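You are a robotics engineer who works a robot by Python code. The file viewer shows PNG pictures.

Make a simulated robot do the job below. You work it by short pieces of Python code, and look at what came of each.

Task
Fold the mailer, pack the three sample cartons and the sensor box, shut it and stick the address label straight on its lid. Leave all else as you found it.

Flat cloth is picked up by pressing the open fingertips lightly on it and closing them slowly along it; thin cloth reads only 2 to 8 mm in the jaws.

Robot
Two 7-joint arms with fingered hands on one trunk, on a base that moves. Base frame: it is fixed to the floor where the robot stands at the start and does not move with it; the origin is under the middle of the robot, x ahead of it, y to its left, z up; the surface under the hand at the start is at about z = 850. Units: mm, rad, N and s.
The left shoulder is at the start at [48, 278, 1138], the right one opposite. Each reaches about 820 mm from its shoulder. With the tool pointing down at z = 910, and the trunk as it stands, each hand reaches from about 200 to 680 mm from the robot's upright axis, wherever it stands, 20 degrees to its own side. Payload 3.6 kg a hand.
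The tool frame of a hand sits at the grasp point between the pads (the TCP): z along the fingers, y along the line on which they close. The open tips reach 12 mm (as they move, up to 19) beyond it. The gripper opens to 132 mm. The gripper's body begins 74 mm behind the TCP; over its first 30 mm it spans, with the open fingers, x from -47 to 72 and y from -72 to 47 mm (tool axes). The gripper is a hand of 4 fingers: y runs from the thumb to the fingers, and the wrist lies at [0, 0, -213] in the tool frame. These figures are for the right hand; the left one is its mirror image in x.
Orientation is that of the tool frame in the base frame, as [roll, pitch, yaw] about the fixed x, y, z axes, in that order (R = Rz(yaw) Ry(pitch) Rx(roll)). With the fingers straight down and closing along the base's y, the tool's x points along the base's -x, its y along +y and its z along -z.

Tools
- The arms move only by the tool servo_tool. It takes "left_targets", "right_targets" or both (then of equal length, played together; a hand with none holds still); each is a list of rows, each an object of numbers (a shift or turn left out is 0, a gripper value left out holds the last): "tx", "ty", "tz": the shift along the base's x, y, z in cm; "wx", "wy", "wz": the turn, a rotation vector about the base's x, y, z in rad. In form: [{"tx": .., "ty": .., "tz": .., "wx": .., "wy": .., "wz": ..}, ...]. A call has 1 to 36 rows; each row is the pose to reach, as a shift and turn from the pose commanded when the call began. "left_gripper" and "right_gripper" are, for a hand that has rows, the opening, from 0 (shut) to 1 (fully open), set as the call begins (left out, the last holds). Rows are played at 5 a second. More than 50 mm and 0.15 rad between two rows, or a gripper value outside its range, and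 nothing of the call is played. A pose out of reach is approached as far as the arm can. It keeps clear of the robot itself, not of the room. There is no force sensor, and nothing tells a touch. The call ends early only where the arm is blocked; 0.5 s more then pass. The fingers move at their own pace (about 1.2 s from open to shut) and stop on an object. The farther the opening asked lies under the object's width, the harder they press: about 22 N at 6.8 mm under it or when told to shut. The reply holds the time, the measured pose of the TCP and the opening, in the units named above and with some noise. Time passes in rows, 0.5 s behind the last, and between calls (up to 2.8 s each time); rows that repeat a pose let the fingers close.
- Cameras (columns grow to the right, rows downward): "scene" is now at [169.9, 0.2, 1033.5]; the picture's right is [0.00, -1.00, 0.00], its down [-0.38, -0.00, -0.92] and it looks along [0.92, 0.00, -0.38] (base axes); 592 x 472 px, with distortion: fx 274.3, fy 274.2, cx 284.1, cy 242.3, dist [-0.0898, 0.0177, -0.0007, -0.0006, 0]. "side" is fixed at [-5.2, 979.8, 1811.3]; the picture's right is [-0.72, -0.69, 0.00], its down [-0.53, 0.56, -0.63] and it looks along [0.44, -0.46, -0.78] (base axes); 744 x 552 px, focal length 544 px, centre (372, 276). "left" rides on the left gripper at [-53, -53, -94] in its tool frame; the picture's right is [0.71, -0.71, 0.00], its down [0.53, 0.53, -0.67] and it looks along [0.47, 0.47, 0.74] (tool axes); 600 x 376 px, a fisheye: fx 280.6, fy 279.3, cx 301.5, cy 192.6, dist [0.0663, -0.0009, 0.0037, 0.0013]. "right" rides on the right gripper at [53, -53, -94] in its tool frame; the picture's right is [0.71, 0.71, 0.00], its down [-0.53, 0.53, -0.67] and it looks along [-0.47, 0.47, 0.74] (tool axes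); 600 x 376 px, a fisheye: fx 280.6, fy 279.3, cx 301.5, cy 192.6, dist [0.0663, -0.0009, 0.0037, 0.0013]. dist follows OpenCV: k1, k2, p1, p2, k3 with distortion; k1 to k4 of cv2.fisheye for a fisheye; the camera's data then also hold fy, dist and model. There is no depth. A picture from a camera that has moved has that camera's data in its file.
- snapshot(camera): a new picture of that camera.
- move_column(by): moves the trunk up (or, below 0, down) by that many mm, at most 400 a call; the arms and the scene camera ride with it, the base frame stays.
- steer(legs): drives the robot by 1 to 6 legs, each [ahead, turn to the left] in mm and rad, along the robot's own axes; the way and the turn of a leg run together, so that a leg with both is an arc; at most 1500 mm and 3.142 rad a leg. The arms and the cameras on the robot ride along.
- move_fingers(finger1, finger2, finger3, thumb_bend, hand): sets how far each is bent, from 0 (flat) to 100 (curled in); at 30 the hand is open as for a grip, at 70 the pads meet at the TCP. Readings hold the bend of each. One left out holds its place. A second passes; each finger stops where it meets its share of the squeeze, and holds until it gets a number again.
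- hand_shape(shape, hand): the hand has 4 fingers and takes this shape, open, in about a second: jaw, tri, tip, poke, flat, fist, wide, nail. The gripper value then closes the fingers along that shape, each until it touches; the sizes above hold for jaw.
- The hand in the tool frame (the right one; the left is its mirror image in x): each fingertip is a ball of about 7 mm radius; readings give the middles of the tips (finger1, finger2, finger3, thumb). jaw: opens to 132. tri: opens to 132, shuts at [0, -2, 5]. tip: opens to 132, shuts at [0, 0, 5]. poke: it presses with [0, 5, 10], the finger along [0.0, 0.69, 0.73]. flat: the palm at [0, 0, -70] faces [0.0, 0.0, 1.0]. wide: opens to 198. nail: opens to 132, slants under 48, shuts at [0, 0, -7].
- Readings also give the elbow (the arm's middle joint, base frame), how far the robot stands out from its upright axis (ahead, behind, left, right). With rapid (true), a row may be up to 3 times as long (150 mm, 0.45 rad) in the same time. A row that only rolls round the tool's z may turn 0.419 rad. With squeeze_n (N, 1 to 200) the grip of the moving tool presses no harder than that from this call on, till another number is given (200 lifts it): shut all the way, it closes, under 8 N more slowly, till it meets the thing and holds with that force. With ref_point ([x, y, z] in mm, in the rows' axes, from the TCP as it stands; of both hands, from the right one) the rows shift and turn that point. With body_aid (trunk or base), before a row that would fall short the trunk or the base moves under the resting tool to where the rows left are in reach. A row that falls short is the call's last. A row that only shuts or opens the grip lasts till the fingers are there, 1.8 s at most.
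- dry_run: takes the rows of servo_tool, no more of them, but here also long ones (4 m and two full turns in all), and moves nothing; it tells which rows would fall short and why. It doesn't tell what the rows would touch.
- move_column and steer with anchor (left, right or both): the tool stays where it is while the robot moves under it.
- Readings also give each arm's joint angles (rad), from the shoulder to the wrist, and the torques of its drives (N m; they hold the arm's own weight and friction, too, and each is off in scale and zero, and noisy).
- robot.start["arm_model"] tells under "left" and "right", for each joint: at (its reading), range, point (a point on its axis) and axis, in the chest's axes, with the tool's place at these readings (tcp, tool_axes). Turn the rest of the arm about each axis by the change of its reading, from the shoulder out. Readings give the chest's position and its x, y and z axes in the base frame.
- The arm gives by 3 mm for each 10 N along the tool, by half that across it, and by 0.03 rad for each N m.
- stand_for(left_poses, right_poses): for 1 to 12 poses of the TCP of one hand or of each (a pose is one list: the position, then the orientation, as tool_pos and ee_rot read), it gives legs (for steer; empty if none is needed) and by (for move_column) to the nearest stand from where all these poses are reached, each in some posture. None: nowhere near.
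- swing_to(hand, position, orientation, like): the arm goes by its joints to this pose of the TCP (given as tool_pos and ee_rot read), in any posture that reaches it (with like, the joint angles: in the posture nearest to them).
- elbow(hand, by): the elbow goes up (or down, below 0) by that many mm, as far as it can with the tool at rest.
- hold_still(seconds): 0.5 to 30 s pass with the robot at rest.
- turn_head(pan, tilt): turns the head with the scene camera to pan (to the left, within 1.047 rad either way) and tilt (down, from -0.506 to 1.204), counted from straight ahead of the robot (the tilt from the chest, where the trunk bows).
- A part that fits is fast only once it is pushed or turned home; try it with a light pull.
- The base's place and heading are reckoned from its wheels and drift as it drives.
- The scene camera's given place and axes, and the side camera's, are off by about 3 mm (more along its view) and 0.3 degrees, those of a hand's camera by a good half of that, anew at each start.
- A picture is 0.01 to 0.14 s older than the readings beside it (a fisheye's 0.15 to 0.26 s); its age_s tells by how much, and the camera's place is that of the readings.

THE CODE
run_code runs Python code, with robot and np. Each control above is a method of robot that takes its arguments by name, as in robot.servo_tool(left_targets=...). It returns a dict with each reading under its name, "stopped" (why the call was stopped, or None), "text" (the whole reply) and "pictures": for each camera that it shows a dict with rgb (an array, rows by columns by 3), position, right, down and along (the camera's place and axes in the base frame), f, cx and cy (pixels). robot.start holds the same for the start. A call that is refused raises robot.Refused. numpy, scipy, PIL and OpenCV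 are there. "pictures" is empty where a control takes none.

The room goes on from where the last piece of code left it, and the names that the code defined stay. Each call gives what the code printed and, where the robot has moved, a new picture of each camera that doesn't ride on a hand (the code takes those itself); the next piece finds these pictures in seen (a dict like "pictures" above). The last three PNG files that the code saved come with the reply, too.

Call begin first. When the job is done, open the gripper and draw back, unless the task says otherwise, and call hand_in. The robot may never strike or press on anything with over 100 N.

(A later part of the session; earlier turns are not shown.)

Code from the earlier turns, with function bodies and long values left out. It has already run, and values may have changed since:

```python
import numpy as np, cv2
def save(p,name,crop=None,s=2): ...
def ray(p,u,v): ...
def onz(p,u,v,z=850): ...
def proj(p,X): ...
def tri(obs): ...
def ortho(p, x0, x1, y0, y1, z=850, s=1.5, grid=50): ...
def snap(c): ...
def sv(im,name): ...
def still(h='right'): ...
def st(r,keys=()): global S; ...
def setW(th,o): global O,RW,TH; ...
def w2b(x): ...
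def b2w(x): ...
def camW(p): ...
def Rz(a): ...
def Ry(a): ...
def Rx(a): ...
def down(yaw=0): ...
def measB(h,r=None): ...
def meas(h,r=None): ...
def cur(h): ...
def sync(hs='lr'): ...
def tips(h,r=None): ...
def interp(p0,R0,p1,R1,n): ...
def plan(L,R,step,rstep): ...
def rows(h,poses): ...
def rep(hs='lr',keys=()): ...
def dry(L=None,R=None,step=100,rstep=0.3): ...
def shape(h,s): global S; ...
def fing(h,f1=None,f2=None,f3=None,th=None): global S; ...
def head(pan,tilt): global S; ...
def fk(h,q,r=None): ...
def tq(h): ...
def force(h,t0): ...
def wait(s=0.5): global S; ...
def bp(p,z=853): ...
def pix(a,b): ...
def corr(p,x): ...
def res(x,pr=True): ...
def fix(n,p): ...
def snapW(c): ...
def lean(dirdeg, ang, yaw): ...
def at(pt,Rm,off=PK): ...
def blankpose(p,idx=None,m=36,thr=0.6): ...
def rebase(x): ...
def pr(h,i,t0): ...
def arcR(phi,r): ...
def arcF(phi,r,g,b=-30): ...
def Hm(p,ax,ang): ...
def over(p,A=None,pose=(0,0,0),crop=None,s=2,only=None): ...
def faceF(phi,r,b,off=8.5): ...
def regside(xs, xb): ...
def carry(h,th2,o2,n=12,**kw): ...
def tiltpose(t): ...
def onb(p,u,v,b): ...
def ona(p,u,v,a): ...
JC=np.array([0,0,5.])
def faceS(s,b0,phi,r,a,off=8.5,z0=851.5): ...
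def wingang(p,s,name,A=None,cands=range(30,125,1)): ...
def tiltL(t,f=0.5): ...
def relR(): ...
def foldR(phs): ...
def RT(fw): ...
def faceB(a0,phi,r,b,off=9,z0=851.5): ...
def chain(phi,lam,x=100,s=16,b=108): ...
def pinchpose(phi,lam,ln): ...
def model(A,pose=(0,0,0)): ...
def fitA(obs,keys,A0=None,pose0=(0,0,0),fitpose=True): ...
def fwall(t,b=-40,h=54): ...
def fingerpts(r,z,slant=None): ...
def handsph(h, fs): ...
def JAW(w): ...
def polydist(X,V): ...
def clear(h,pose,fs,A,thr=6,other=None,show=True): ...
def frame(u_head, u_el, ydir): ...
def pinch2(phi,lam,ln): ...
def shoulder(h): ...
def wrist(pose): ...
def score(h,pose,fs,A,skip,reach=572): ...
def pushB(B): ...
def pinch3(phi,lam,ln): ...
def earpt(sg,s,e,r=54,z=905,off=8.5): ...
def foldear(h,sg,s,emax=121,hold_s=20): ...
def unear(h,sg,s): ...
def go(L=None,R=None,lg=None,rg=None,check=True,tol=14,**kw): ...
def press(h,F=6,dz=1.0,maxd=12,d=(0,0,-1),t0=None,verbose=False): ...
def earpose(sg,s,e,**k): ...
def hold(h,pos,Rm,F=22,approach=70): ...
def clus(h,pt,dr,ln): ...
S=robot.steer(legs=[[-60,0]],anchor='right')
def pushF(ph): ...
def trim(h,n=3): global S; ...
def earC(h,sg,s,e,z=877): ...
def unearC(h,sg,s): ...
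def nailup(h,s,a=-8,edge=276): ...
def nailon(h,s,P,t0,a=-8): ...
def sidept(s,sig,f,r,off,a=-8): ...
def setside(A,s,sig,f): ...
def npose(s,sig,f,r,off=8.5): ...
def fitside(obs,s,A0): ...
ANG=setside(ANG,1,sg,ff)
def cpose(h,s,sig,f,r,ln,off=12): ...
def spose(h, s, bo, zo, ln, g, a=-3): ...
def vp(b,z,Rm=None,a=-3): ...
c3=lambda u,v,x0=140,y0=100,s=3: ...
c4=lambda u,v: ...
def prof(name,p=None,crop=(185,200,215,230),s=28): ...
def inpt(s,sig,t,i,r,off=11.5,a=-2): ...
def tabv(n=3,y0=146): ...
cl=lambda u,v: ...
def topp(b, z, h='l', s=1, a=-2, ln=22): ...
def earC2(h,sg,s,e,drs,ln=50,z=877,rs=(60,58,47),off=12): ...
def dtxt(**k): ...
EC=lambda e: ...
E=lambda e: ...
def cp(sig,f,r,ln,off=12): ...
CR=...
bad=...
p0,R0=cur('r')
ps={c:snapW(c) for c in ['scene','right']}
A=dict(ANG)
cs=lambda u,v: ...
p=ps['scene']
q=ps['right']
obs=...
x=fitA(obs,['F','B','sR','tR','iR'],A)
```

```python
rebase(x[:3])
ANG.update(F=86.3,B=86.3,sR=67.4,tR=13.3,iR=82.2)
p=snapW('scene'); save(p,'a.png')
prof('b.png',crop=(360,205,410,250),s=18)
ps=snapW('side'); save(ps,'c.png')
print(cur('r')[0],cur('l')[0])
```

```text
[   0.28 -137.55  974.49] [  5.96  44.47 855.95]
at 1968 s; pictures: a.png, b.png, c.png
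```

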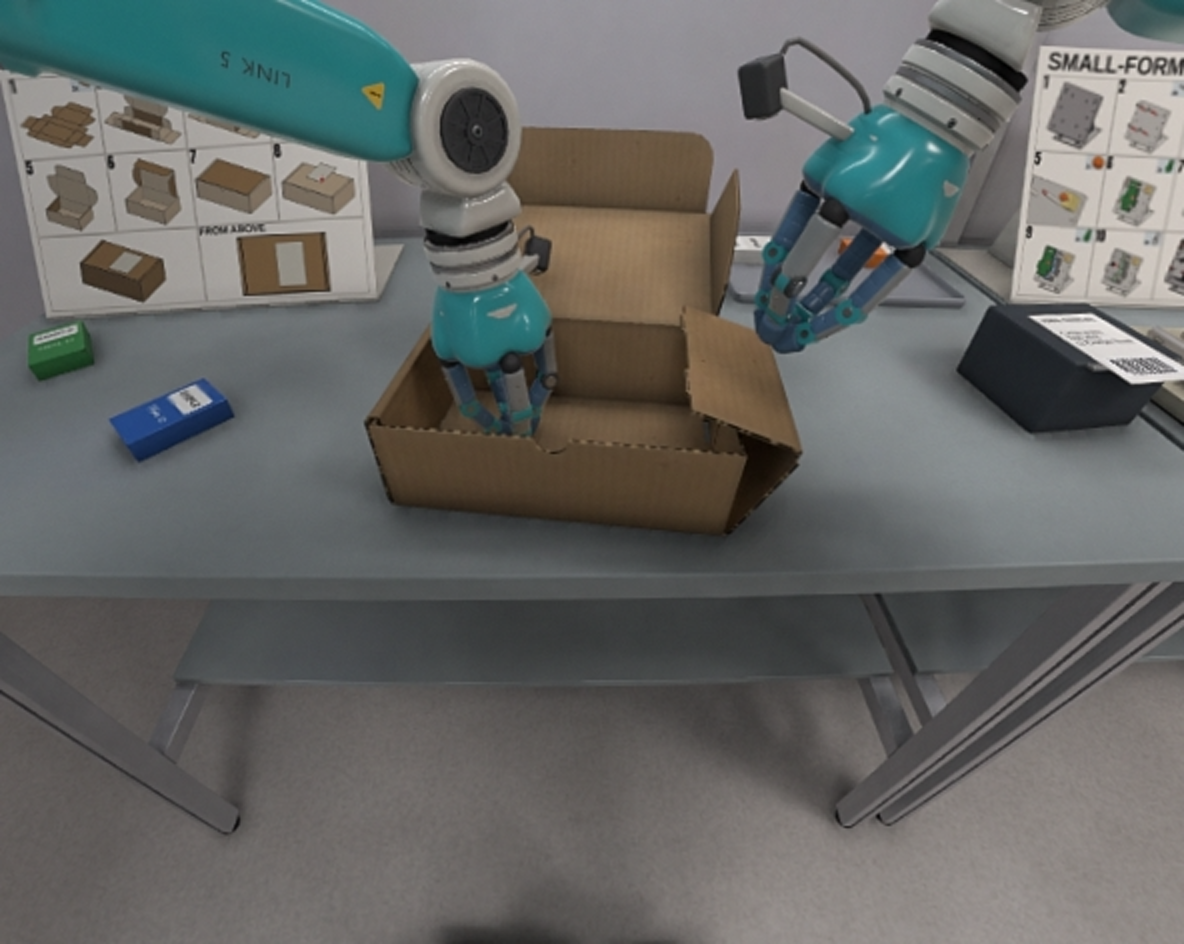

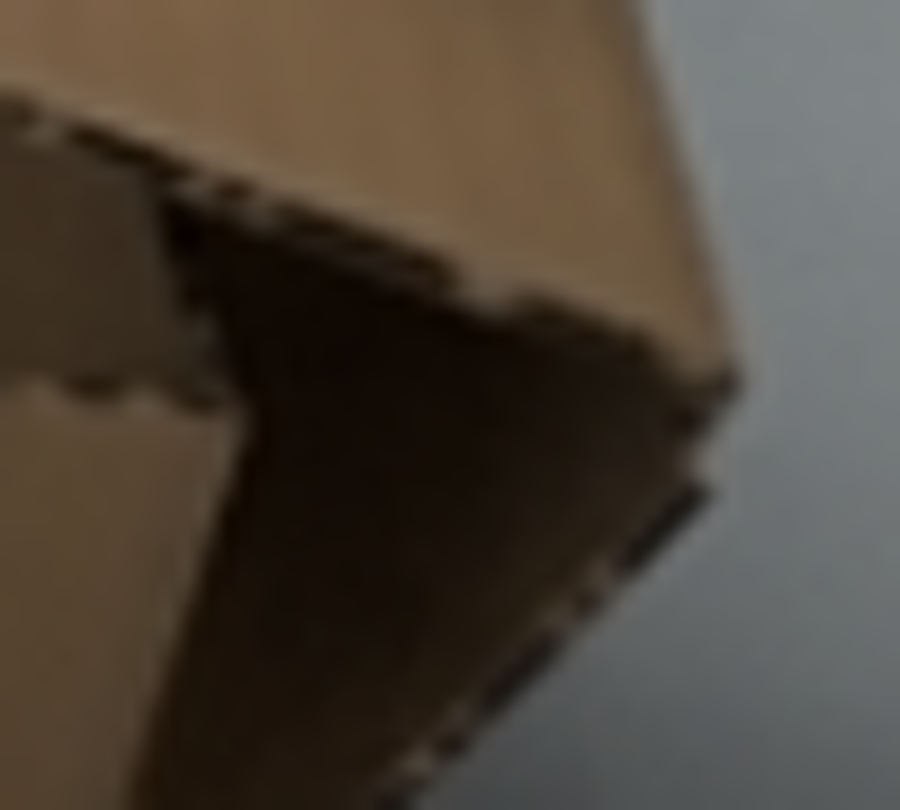

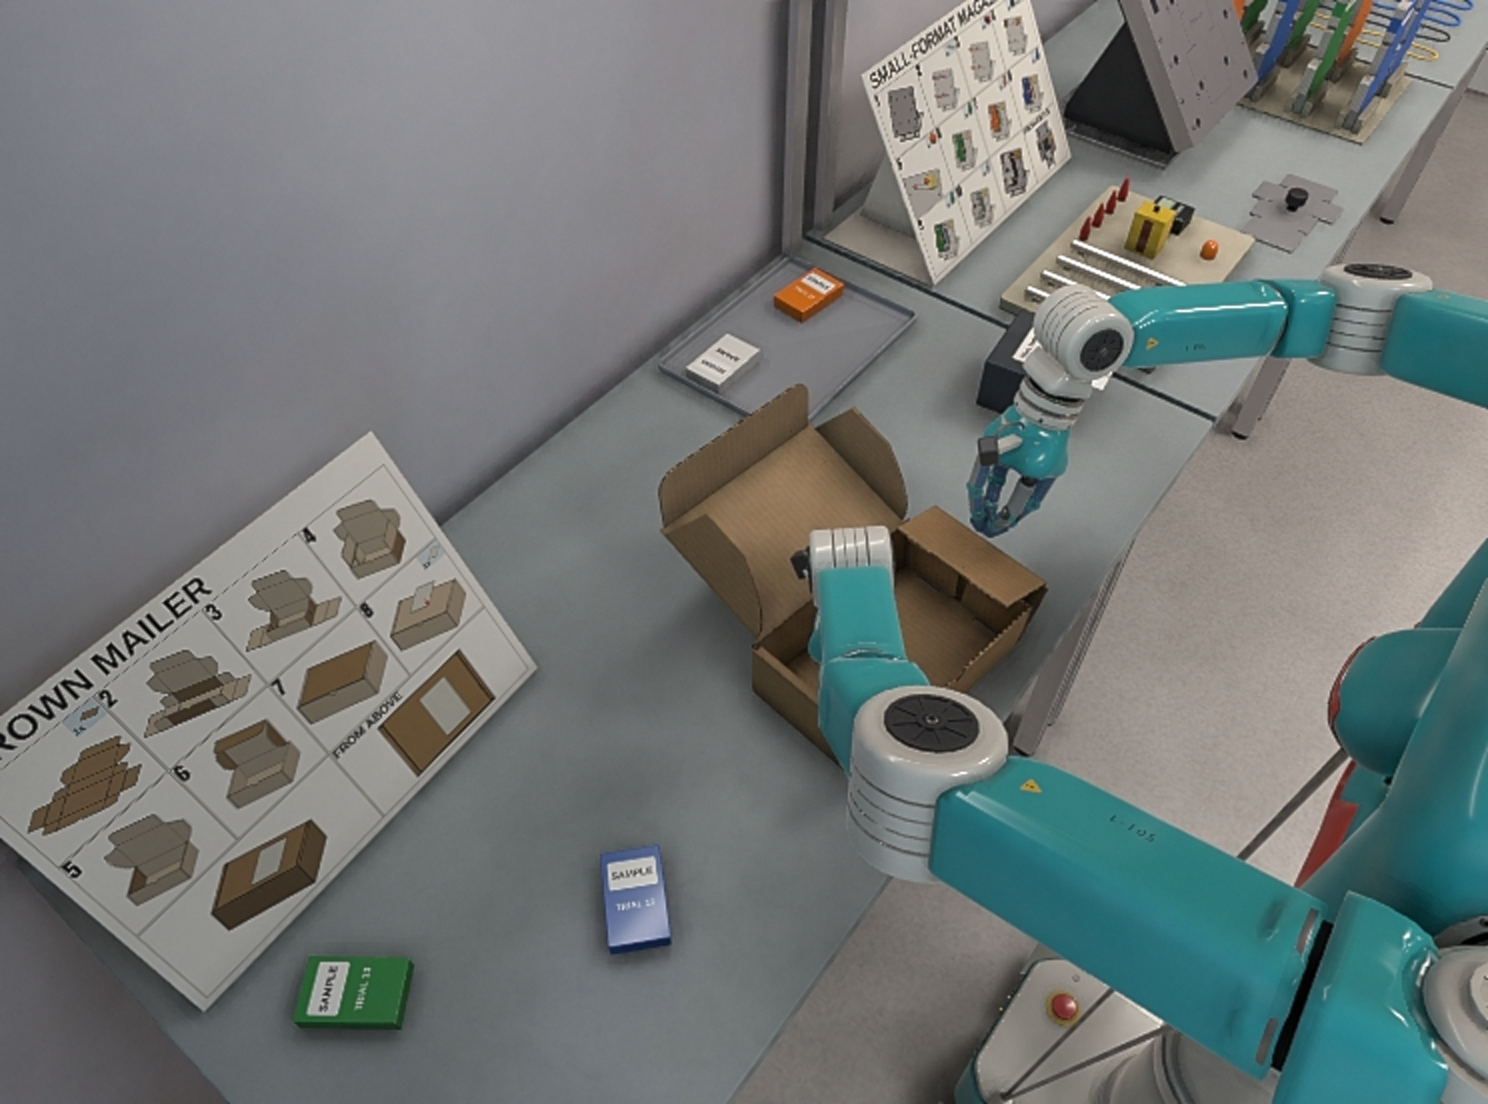

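```python
go(R=topp(147.5,948,'r',-1),step=12,hold=2)
wait(1); tR0=np.mean([ (wait(0.5),tq('r'))[1] for _ in range(3)],0)
print(tips('r'))
def otips(h='r',s=-1):
    T=tips(h);i=np.argsort(-s*T[:,1])[:2];return T[i].mean(0)
for z in (943,940,938,936,934,932):
    go(R=topp(147.5,z,'r',-1),quiet=True,hold=1)
    f=force('r',tR0);print(z,otips(),f)
    if f[2]>7: break
prof('b.png',crop=(350,190,420,250),s=14)
save(snapW('scene'),'a.png',crop=(300,120,450,290),s=6)
```

```text
r [  -3.9 -145.2  954.5] err [-1.9 -0.5  0. ] rerr [-0.   0.1 -0. ] w 0.1 q [ 0.9   0.72 -0.89  1.62 -1.81  1.33 -1.32]
[[  -0.45 -139.92  949.88]
 [   1.17 -147.39  947.4 ]
 [  -7.95 -147.02  947.45]
 [  -7.66 -140.31  951.24]]
943 [  -3.3  -146.8   942.63] [-0.22 -0.71  0.38]
940 [  -2.69 -147.28  939.63] [-0.61 -0.21  0.42]
938 [  -2.   -146.85  939.03] [0.33 0.1  1.06]
936 [  -3.15 -146.69  937.98] [-2.05 -2.56  6.24]
934 [  -3.63 -147.11  935.48] [-1.35 -2.82  7.33]
at 1974 s; pictures: scene, side, b.png, a.png
```

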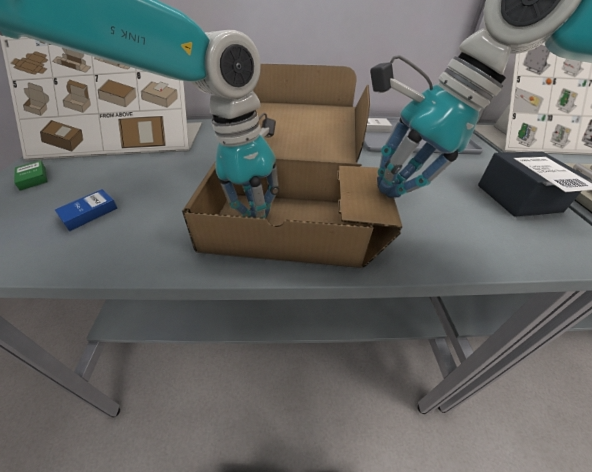

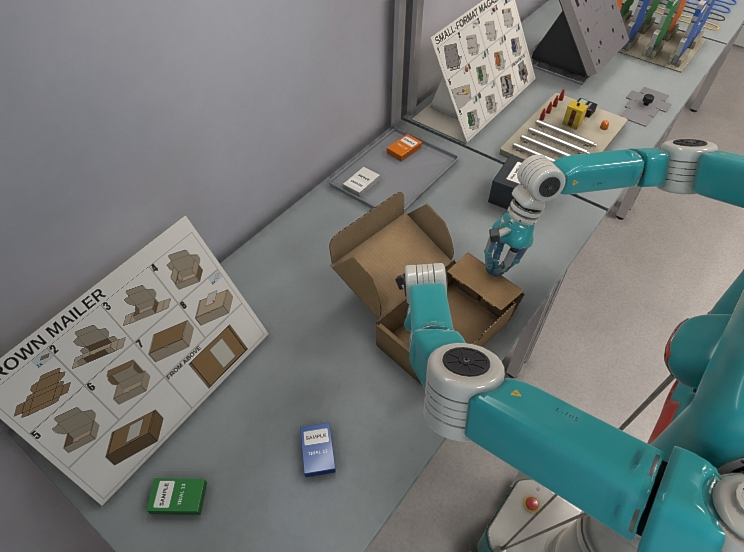

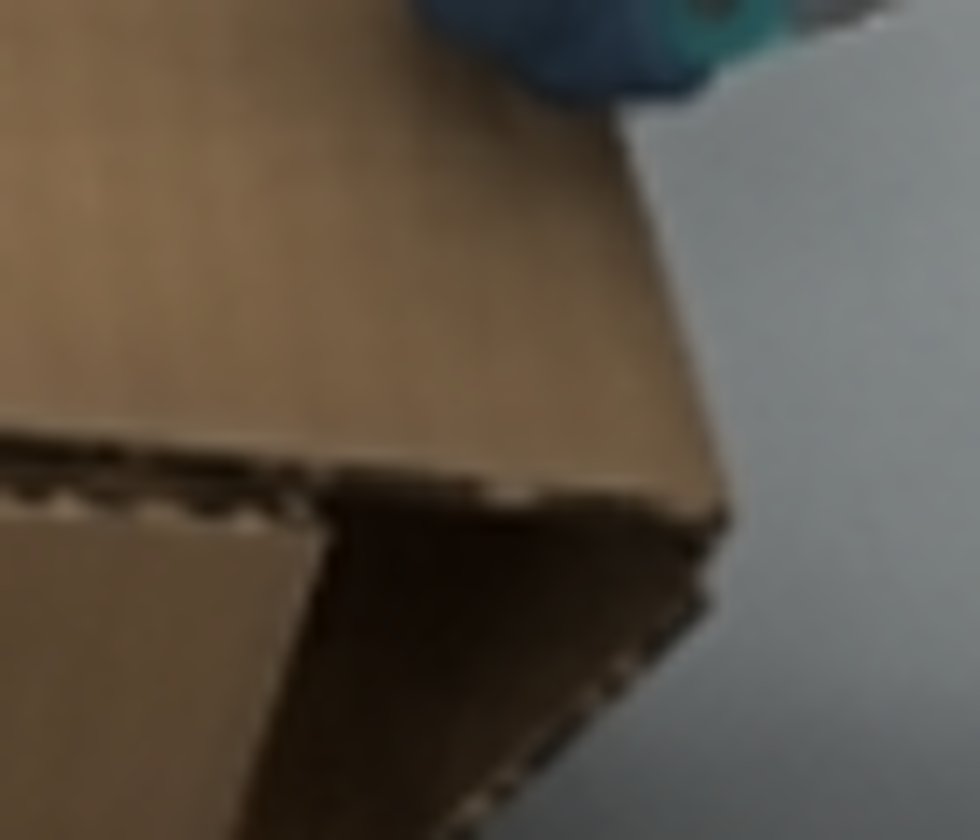

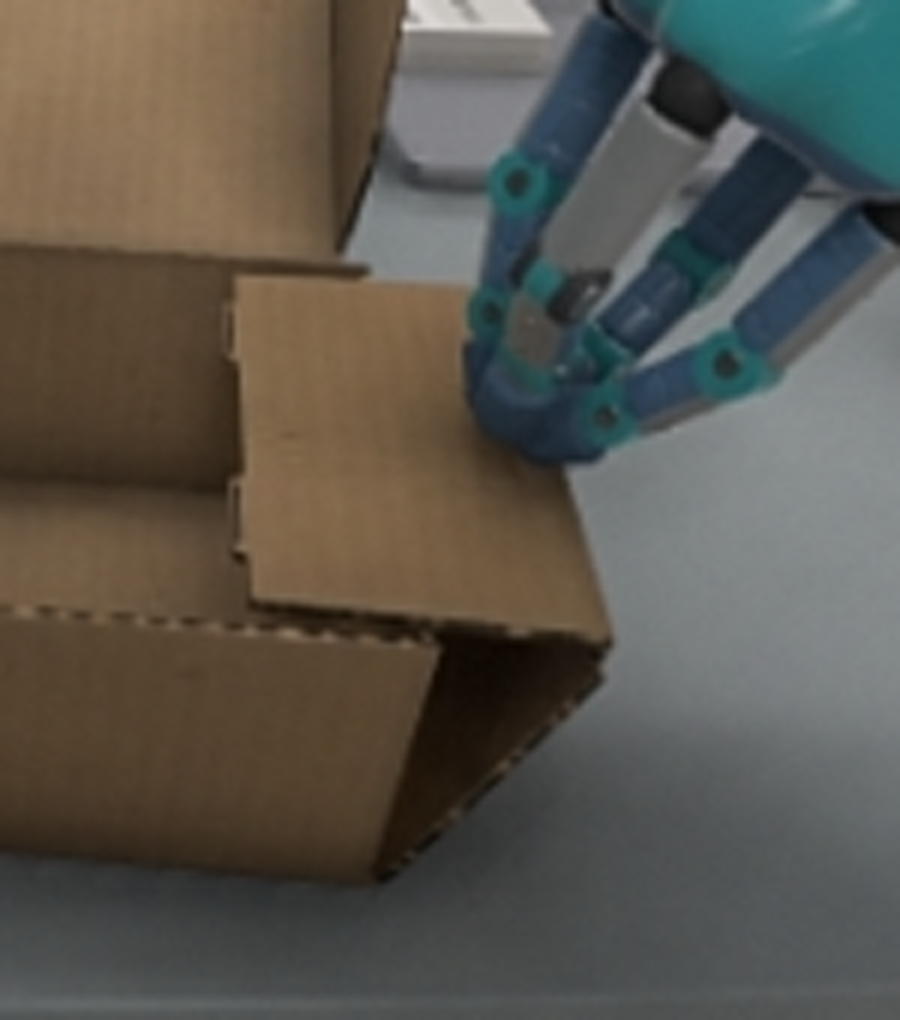

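```python
for b,z in ((146,933.5),(144,934),(142,934.5),(140.5,935)):
    go(R=topp(b,z,'r',-1),quiet=True,hold=1,tol=25)
    print(b,z,otips(),force('r',tR0))
prof('b.png',crop=(350,190,420,250),s=14)
z=935;b=140.5
for k in range(8):
    z-=2;b-=0.3
    go(R=topp(b,z,'r',-1),quiet=True,hold=1,tol=25)
    f=force('r',tR0);print(b,z,otips(),f)
    if f[2]>28: break
for k in range(3):
    wait(4);print(otips(),force('r',tR0))
prof('c.png',crop=(350,190,420,250),s=14)
```

```text
146 933.5 [  -2.32 -147.16  935.58] [-0.78 -3.81  8.67]
144 934 [  -4.14 -144.02  936.98] [ 1.14 -2.47  5.54]
142 934.5 [  -3.79 -142.51  935.68] [ 0.66 -1.73  5.56]
140.5 935 [  -2.76 -140.57  936.98] [ 1.07 -3.35  5.82]
140.2 933 [  -4.28 -139.62  936.38] [ 0.19 -3.38  7.37]
139.89999999999998 931 [  -4.17 -139.61  936.27] [ 0.6  -3.45 11.12]
139.59999999999997 929 [  -4.14 -139.61  936.17] [ 0.04 -5.26 14.36]
139.29999999999995 927 [  -4.05 -139.51  935.97] [-2.46 -7.81 20.66]
138.99999999999994 925 [  -4.05 -139.5   935.97] [-1.77 -7.12 20.56]
138.69999999999993 923 [  -2.51 -140.23  935.57] [-2.3  -7.58 25.47]
138.39999999999992 921 [  -2.51 -140.13  935.47] [ -4.54 -11.24  31.53]
[  -2.51 -140.13  935.47] [ -3.36 -10.23  29.13]
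[  -2.51 -140.13  935.47] [-3.18 -9.71 28.98]
[  -2.51 -140.13  935.47] [ -3.98 -10.27  29.18]
at 1992 s; pictures: scene, side, b.png, c.png
```

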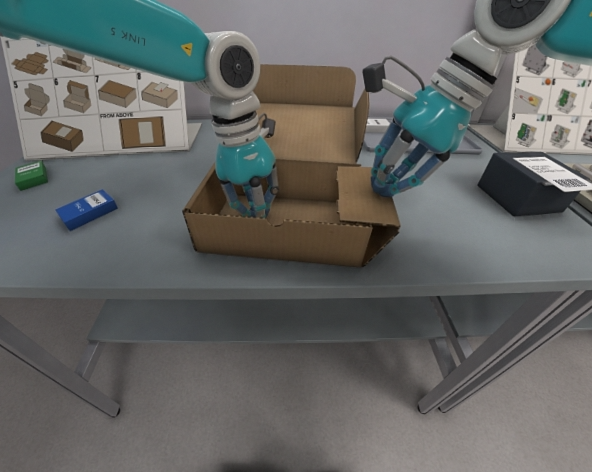

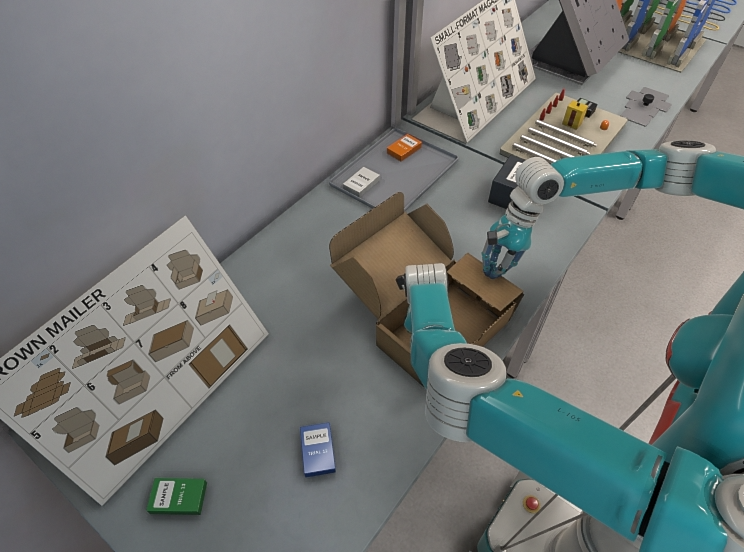

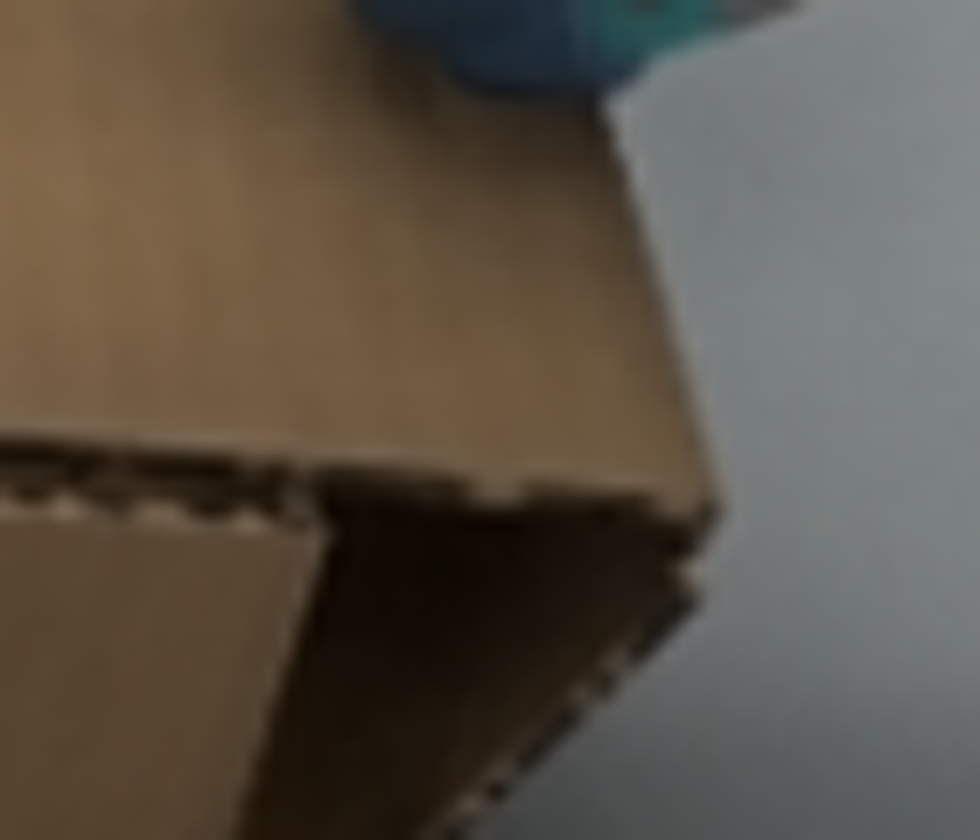

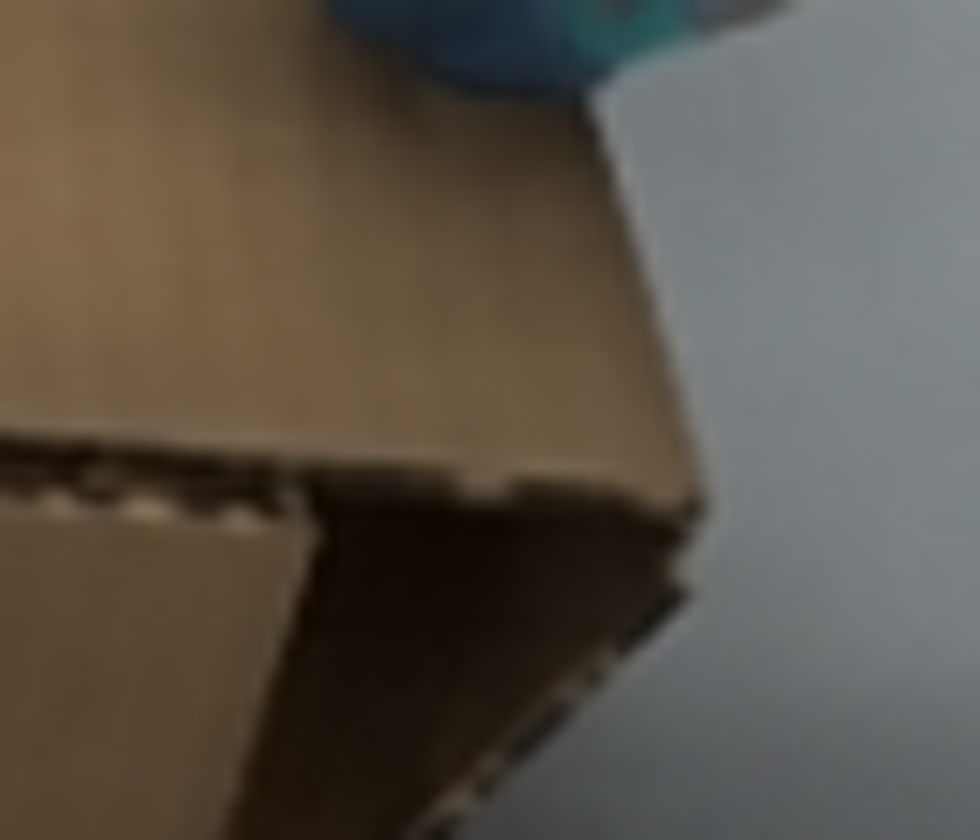

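```python
go(R=[topp(139.5,934,'r',-1),topp(141,946,'r',-1)],step=6,quiet=True,tol=25)
go(R=topp(150,946,'r',-1),step=6,hold=2,quiet=True)
print(otips(),force('r',tR0))
prof('a.png',crop=(350,190,420,250),s=14)
b,z=150,938
for k in range(12):
    go(R=topp(b,z,'r',-1),quiet=True,hold=1,tol=25)
    f=force('r',tR0);print(round(b,1),z,otips(),f)
    if f[2]>30 or otips()[2]<930: break
    z-=2;b-=0.8
for k in range(3):
    wait(4);print(otips(),force('r',tR0))
prof('c.png',crop=(350,190,420,250),s=14)
```

```text
[  -4.58 -149.88  944.43] [ 0.39 -0.49 -0.2 ]
150 938 [  -4.7  -149.84  937.31] [ 0.69 -0.07  1.67]
149.2 936 [  -4.4  -149.63  937.01] [-0.75 -2.51  6.37]
148.4 934 [  -4.46 -148.03  935.11] [-1.17 -3.1   7.38]
147.6 932 [  -3.86 -148.01  936.11] [-2.66 -3.8   9.46]
146.8 930 [  -3.86 -146.91  935.8 ] [-0.38 -5.09 10.73]
146.0 928 [  -3.4  -145.48  934.  ] [-0.53 -5.72 14.25]
145.2 926 [  -3.41 -145.08  933.9 ] [ 0.59 -5.35 15.94]
144.4 924 [  -2.69 -145.66  934.7 ] [-2.2  -8.66 20.23]
143.6 922 [  -2.59 -145.55  934.6 ] [-3.15 -9.94 24.65]
142.8 920 [  -2.61 -144.64  933.9 ] [ -3.45 -12.14  28.62]
142.0 918 [  -2.6  -144.55  933.9 ] [ -2.36 -12.81  30.85]
[  -2.61 -144.45  933.9 ] [ -2.37 -12.58  31.28]
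[  -2.61 -144.45  933.9 ] [ -2.78 -12.33  30.37]
[  -2.61 -144.45  933.9 ] [ -2.97 -12.26  30.81]
at 2012 s; pictures: scene, side, a.png, c.png
```

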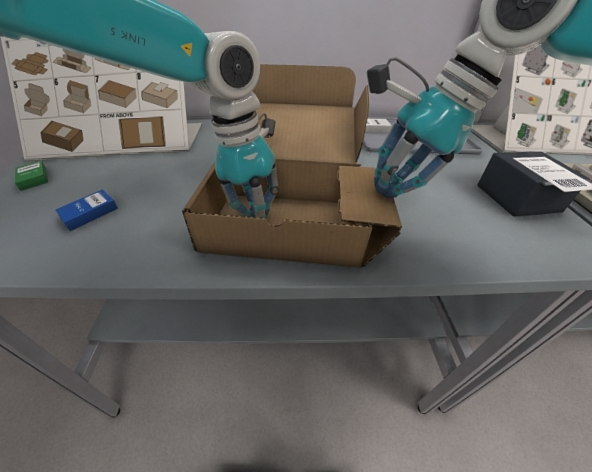

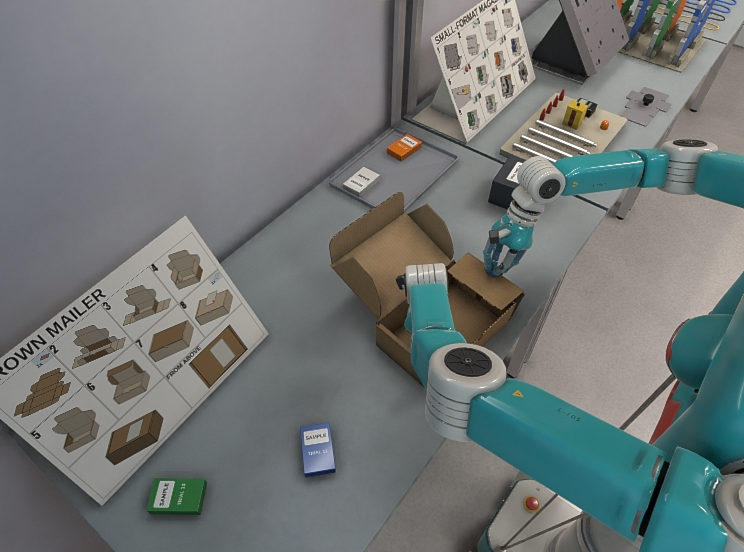

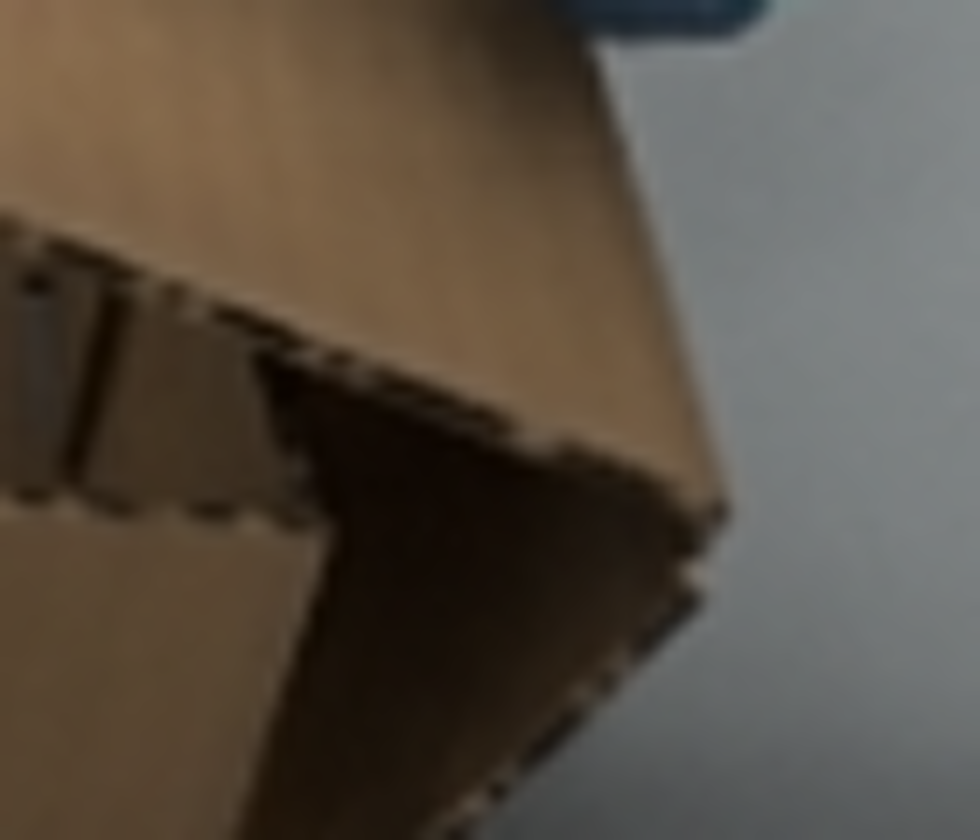

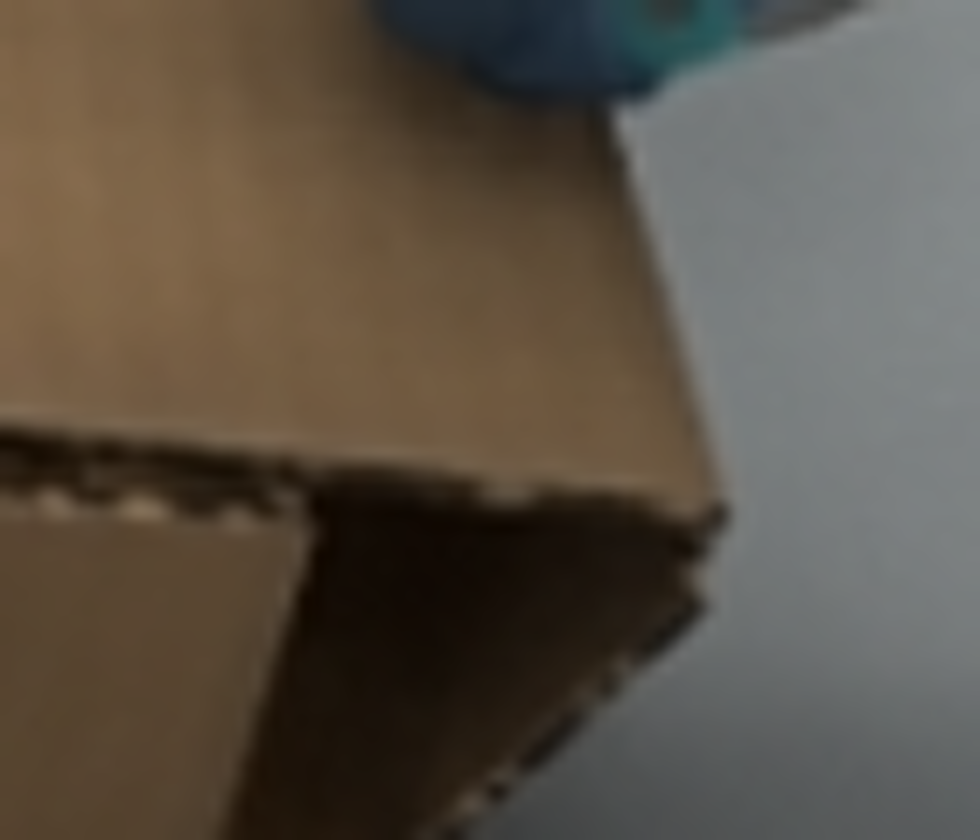

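```python
go(R=[topp(146,934,'r',-1),topp(150,965,'r',-1)],step=8,quiet=True,tol=25)
path=[(175,965,35),(168,915,38),(150,912,38),(138,910,36),(128.5,908,34),(128.5,908,20),(128.5,908,8),(128.5,904,0)]
A=dict(ANG)
oth=('l',cur('l'),JAW(0))
for q,sg in zip(path,(68,68,74,82,90,90,90,90)):
    A['sR']=sg
    print(q,end='');clear('r',spose('r',-1,*q,0.6),JAW(0.6),A,6,other=oth)
print(dtxt(R=[spose('r',-1,*q,0.6) for q in path]))
print(spose('r',-1,*path[0],0.6)[0],cur('r')[0])
```

```text
(175, 965, 35)    {}
(168, 915, 38)    {}
(150, 912, 38)    {'f2tip/sR': 3.7, 'f3tip/sR': 3.7, 'thtip/iR': 4.3, 'f1tip/iR': 4.3}
(138, 910, 36)    {'f2tip/sR': 1.2, 'f3tip/sR': 1.2, 'thtip/iR': 4.5, 'f1tip/iR': 4.5}
(128.5, 908, 34)    {'f2tip/sR': 0.0, 'f3tip/sR': 0.0, 'f3tip/eFR': 5.0}
(128.5, 908, 20)    {'thtip/iR': -7.3, 'f1tip/iR': -7.3, 'f2tip/sR': 0.0, 'f3tip/sR': 0.0, 'f3tip/eFR': 5.0}
(128.5, 908, 8)    {'thtip/iR': -6.6, 'f1tip/iR': -6.6, 'f1/iR': -5.1, 'th/iR': -5.1, 'f2tip/sR': 0.0, 'f3tip/sR': 0.0, 'f3/sR': 3.9, 'f2/sR': 3.9, 'f3/tR': 4.1, 'f2/tR': 4.1, 'f3tip/eFR': 5.0, 'f2tip/tR': 5.1, 'f3tip/tR': 5.1}
(128.5, 904, 0)    {'f1/iR': -9.1, 'th/iR': -9.1, 'f2tip/sR': 0.0, 'f3tip/sR': 0.0, 'f3/sR': 1.7, 'f2/sR': 1.7, 'f3/tR': 3.0, 'f2/tR': 3.0, 'f3tip/eFR': 5.0}
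every row is in reach
[  -3.   -150.88  987.99] [  -2.   -147.28  971.49]
at 2014 s; pictures: scene, side
```

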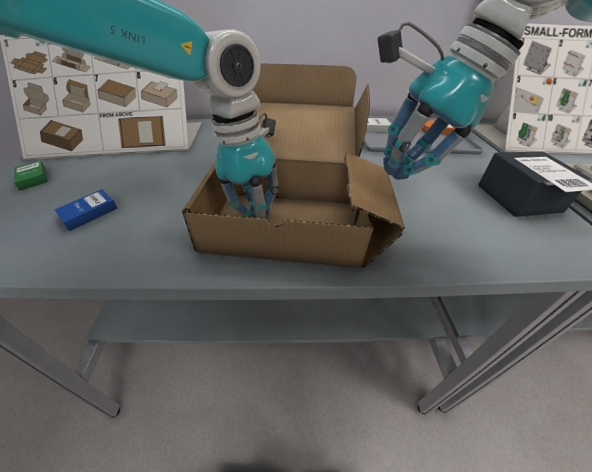

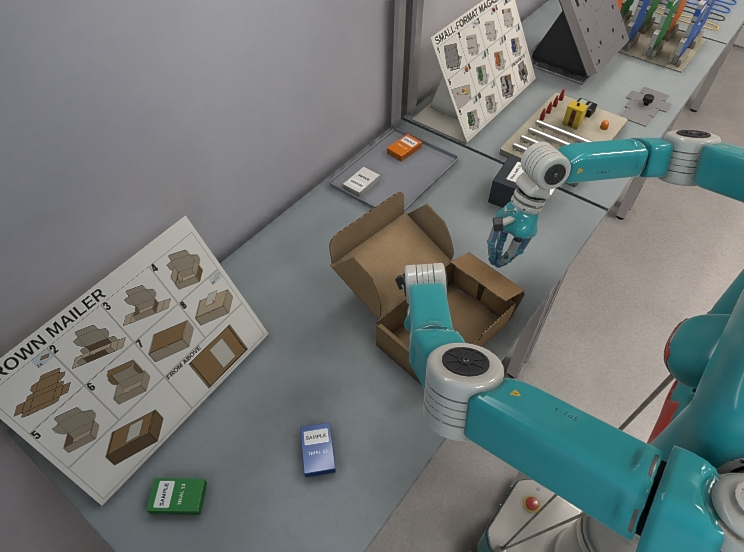

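```python
go(R=spose('r',-1,*path[0],0.6),rg=0.6,hold=3,quiet=True)
go(R=[spose('r',-1,*q,0.6) for q in path[1:5]],step=10,hold=2)
print(tips('r'))
save(snapW('scene'),'a.png',crop=(280,100,460,290),s=5)
go(R=[spose('r',-1,*q,0.6) for q in path[5:]],step=8,rstep=0.06,hold=2)
print(tips('r'))
save(snapW('scene'),'b.png',crop=(280,100,460,290),s=5)
save(snapW('right'),'c.png')
```

```text
r [  -4.9 -104.2  929.4] err [-1.9 -0.3 -1.2] rerr [-0.1  0.1  0.1] w 79.4 q [ 0.81  0.64 -0.86  1.54 -1.78  1.14 -1.44]
[[  27.35  -74.09  943.28]
 [  26.93 -128.15  906.97]
 [ -37.98 -127.96  907.07]
 [ -37.07  -74.49  942.87]]
  r [ -3.2 -95.5 908.5] err [-0.2  0.1 -0.5] rerr [0.  0.1 0. ] w 79.2 q [ 1.11  0.41 -1.14  1.31 -1.97  1.51 -1.18]
[[  29.07  -62.72  903.25]
 [  28.6  -127.85  903.23]
 [ -36.31 -127.59  903.15]
 [ -35.35  -63.25  903.07]]
at 2021 s; pictures: scene, side, a.png, b.png, c.png
```

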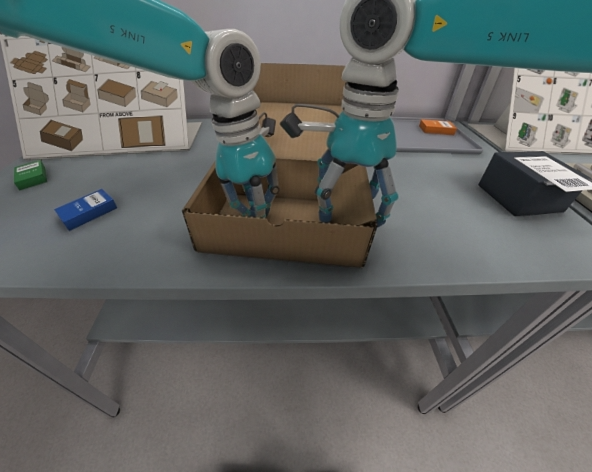

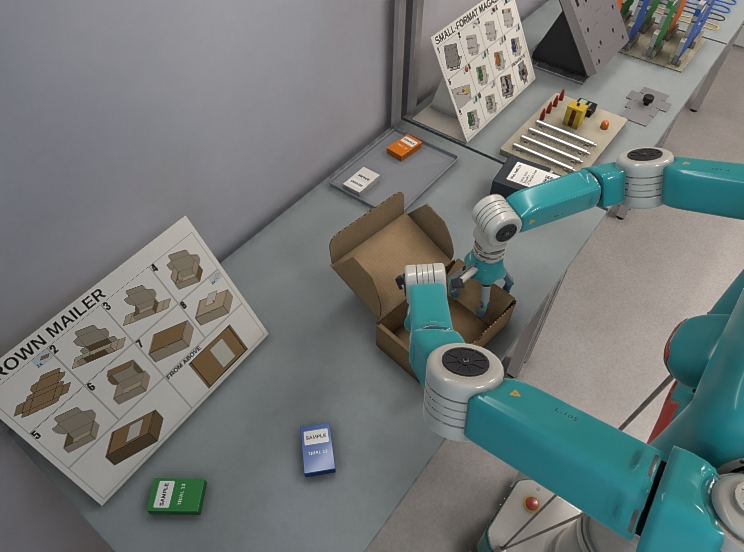

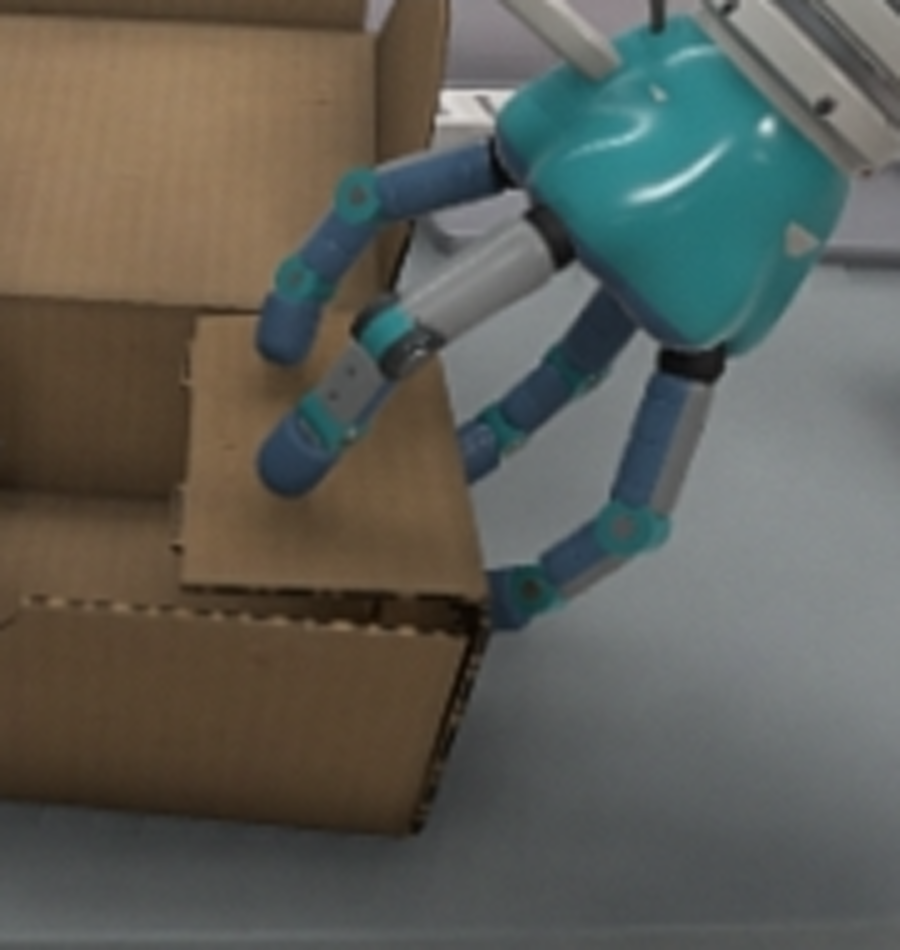

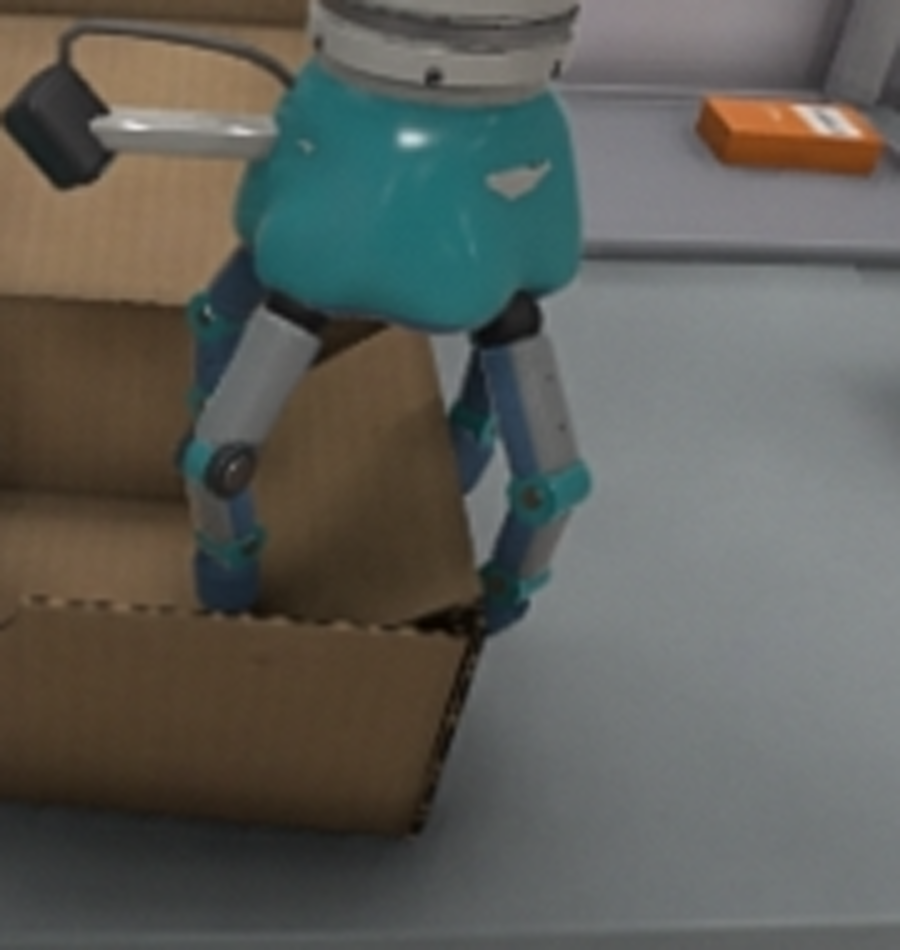

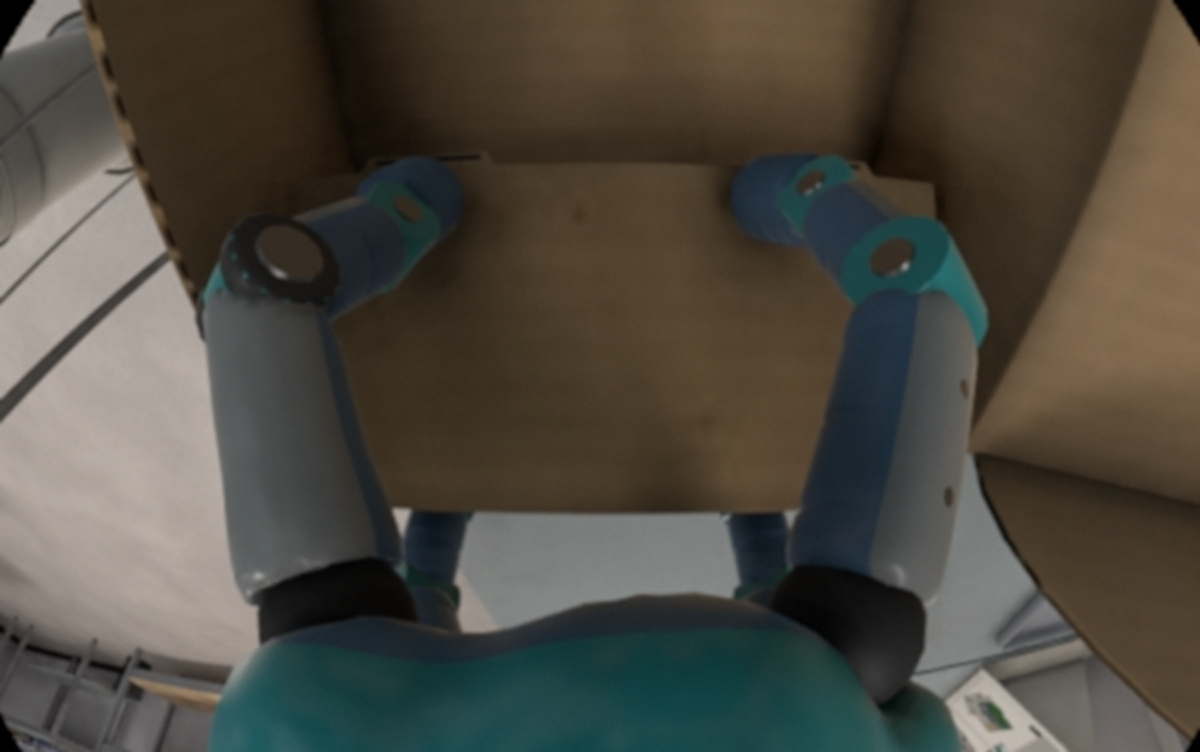

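```python
for g,z in((0.5,898),(0.4,889),(0.32,880)):
    go(R=spose('r',-1,129,z,0,g),rg=g,hold=5,squeeze_n=14,quiet=True)
    print(g,S['right_grip_width'],tips('r')[:,1:].ravel())
save(snapW('right'),'a.png')
prof('b.png',crop=(345,190,405,250),s=14)
Rs=spose('r',-1,129,880,0,0.3)[1]
go(R=at([-3,-112,874],Rs,JC),rg=0,step=3,hold=3,squeeze_n=200,quiet=True)
go(R=at([-3,-116.5,874],Rs,JC),step=2,hold=4)
print(tips('r'))
wait(8);print(tips('r'),S['right_grip_width'])
prof('c.png',crop=(345,190,405,250),s=14)
```

```text
0.5 68.5 [ -69.21  897.31 -130.23  896.38 -131.7   896.68  -72.23  897.92]
0.4 66.3 [ -76.72  888.42 -133.08  887.48 -132.28  887.28  -75.43  888.92]
0.32 65.3 [ -81.42  878.36 -138.41  878.68 -137.61  878.44  -80.76  880.12]
  r [  -4.1 -116.7  876.6] err [-1.1 -0.2 -2.4] rerr [-0.1  0.1 -0.1] w 67.2 q [ 1.05  0.44 -1.17  1.31 -2.    1.45 -1.21]
[[  25.32  -87.71  871.12]
 [  24.59 -145.48  870.48]
 [ -32.83 -144.69  870.28]
 [ -32.17  -87.83  871.92]]
[[  24.15  -89.08  871.92]
 [  24.91 -146.07  871.28]
 [ -32.51 -145.27  871.08]
 [ -31.85  -88.42  872.72]] 66.0
at 2036 s; pictures: scene, side, a.png, b.png, c.png
```

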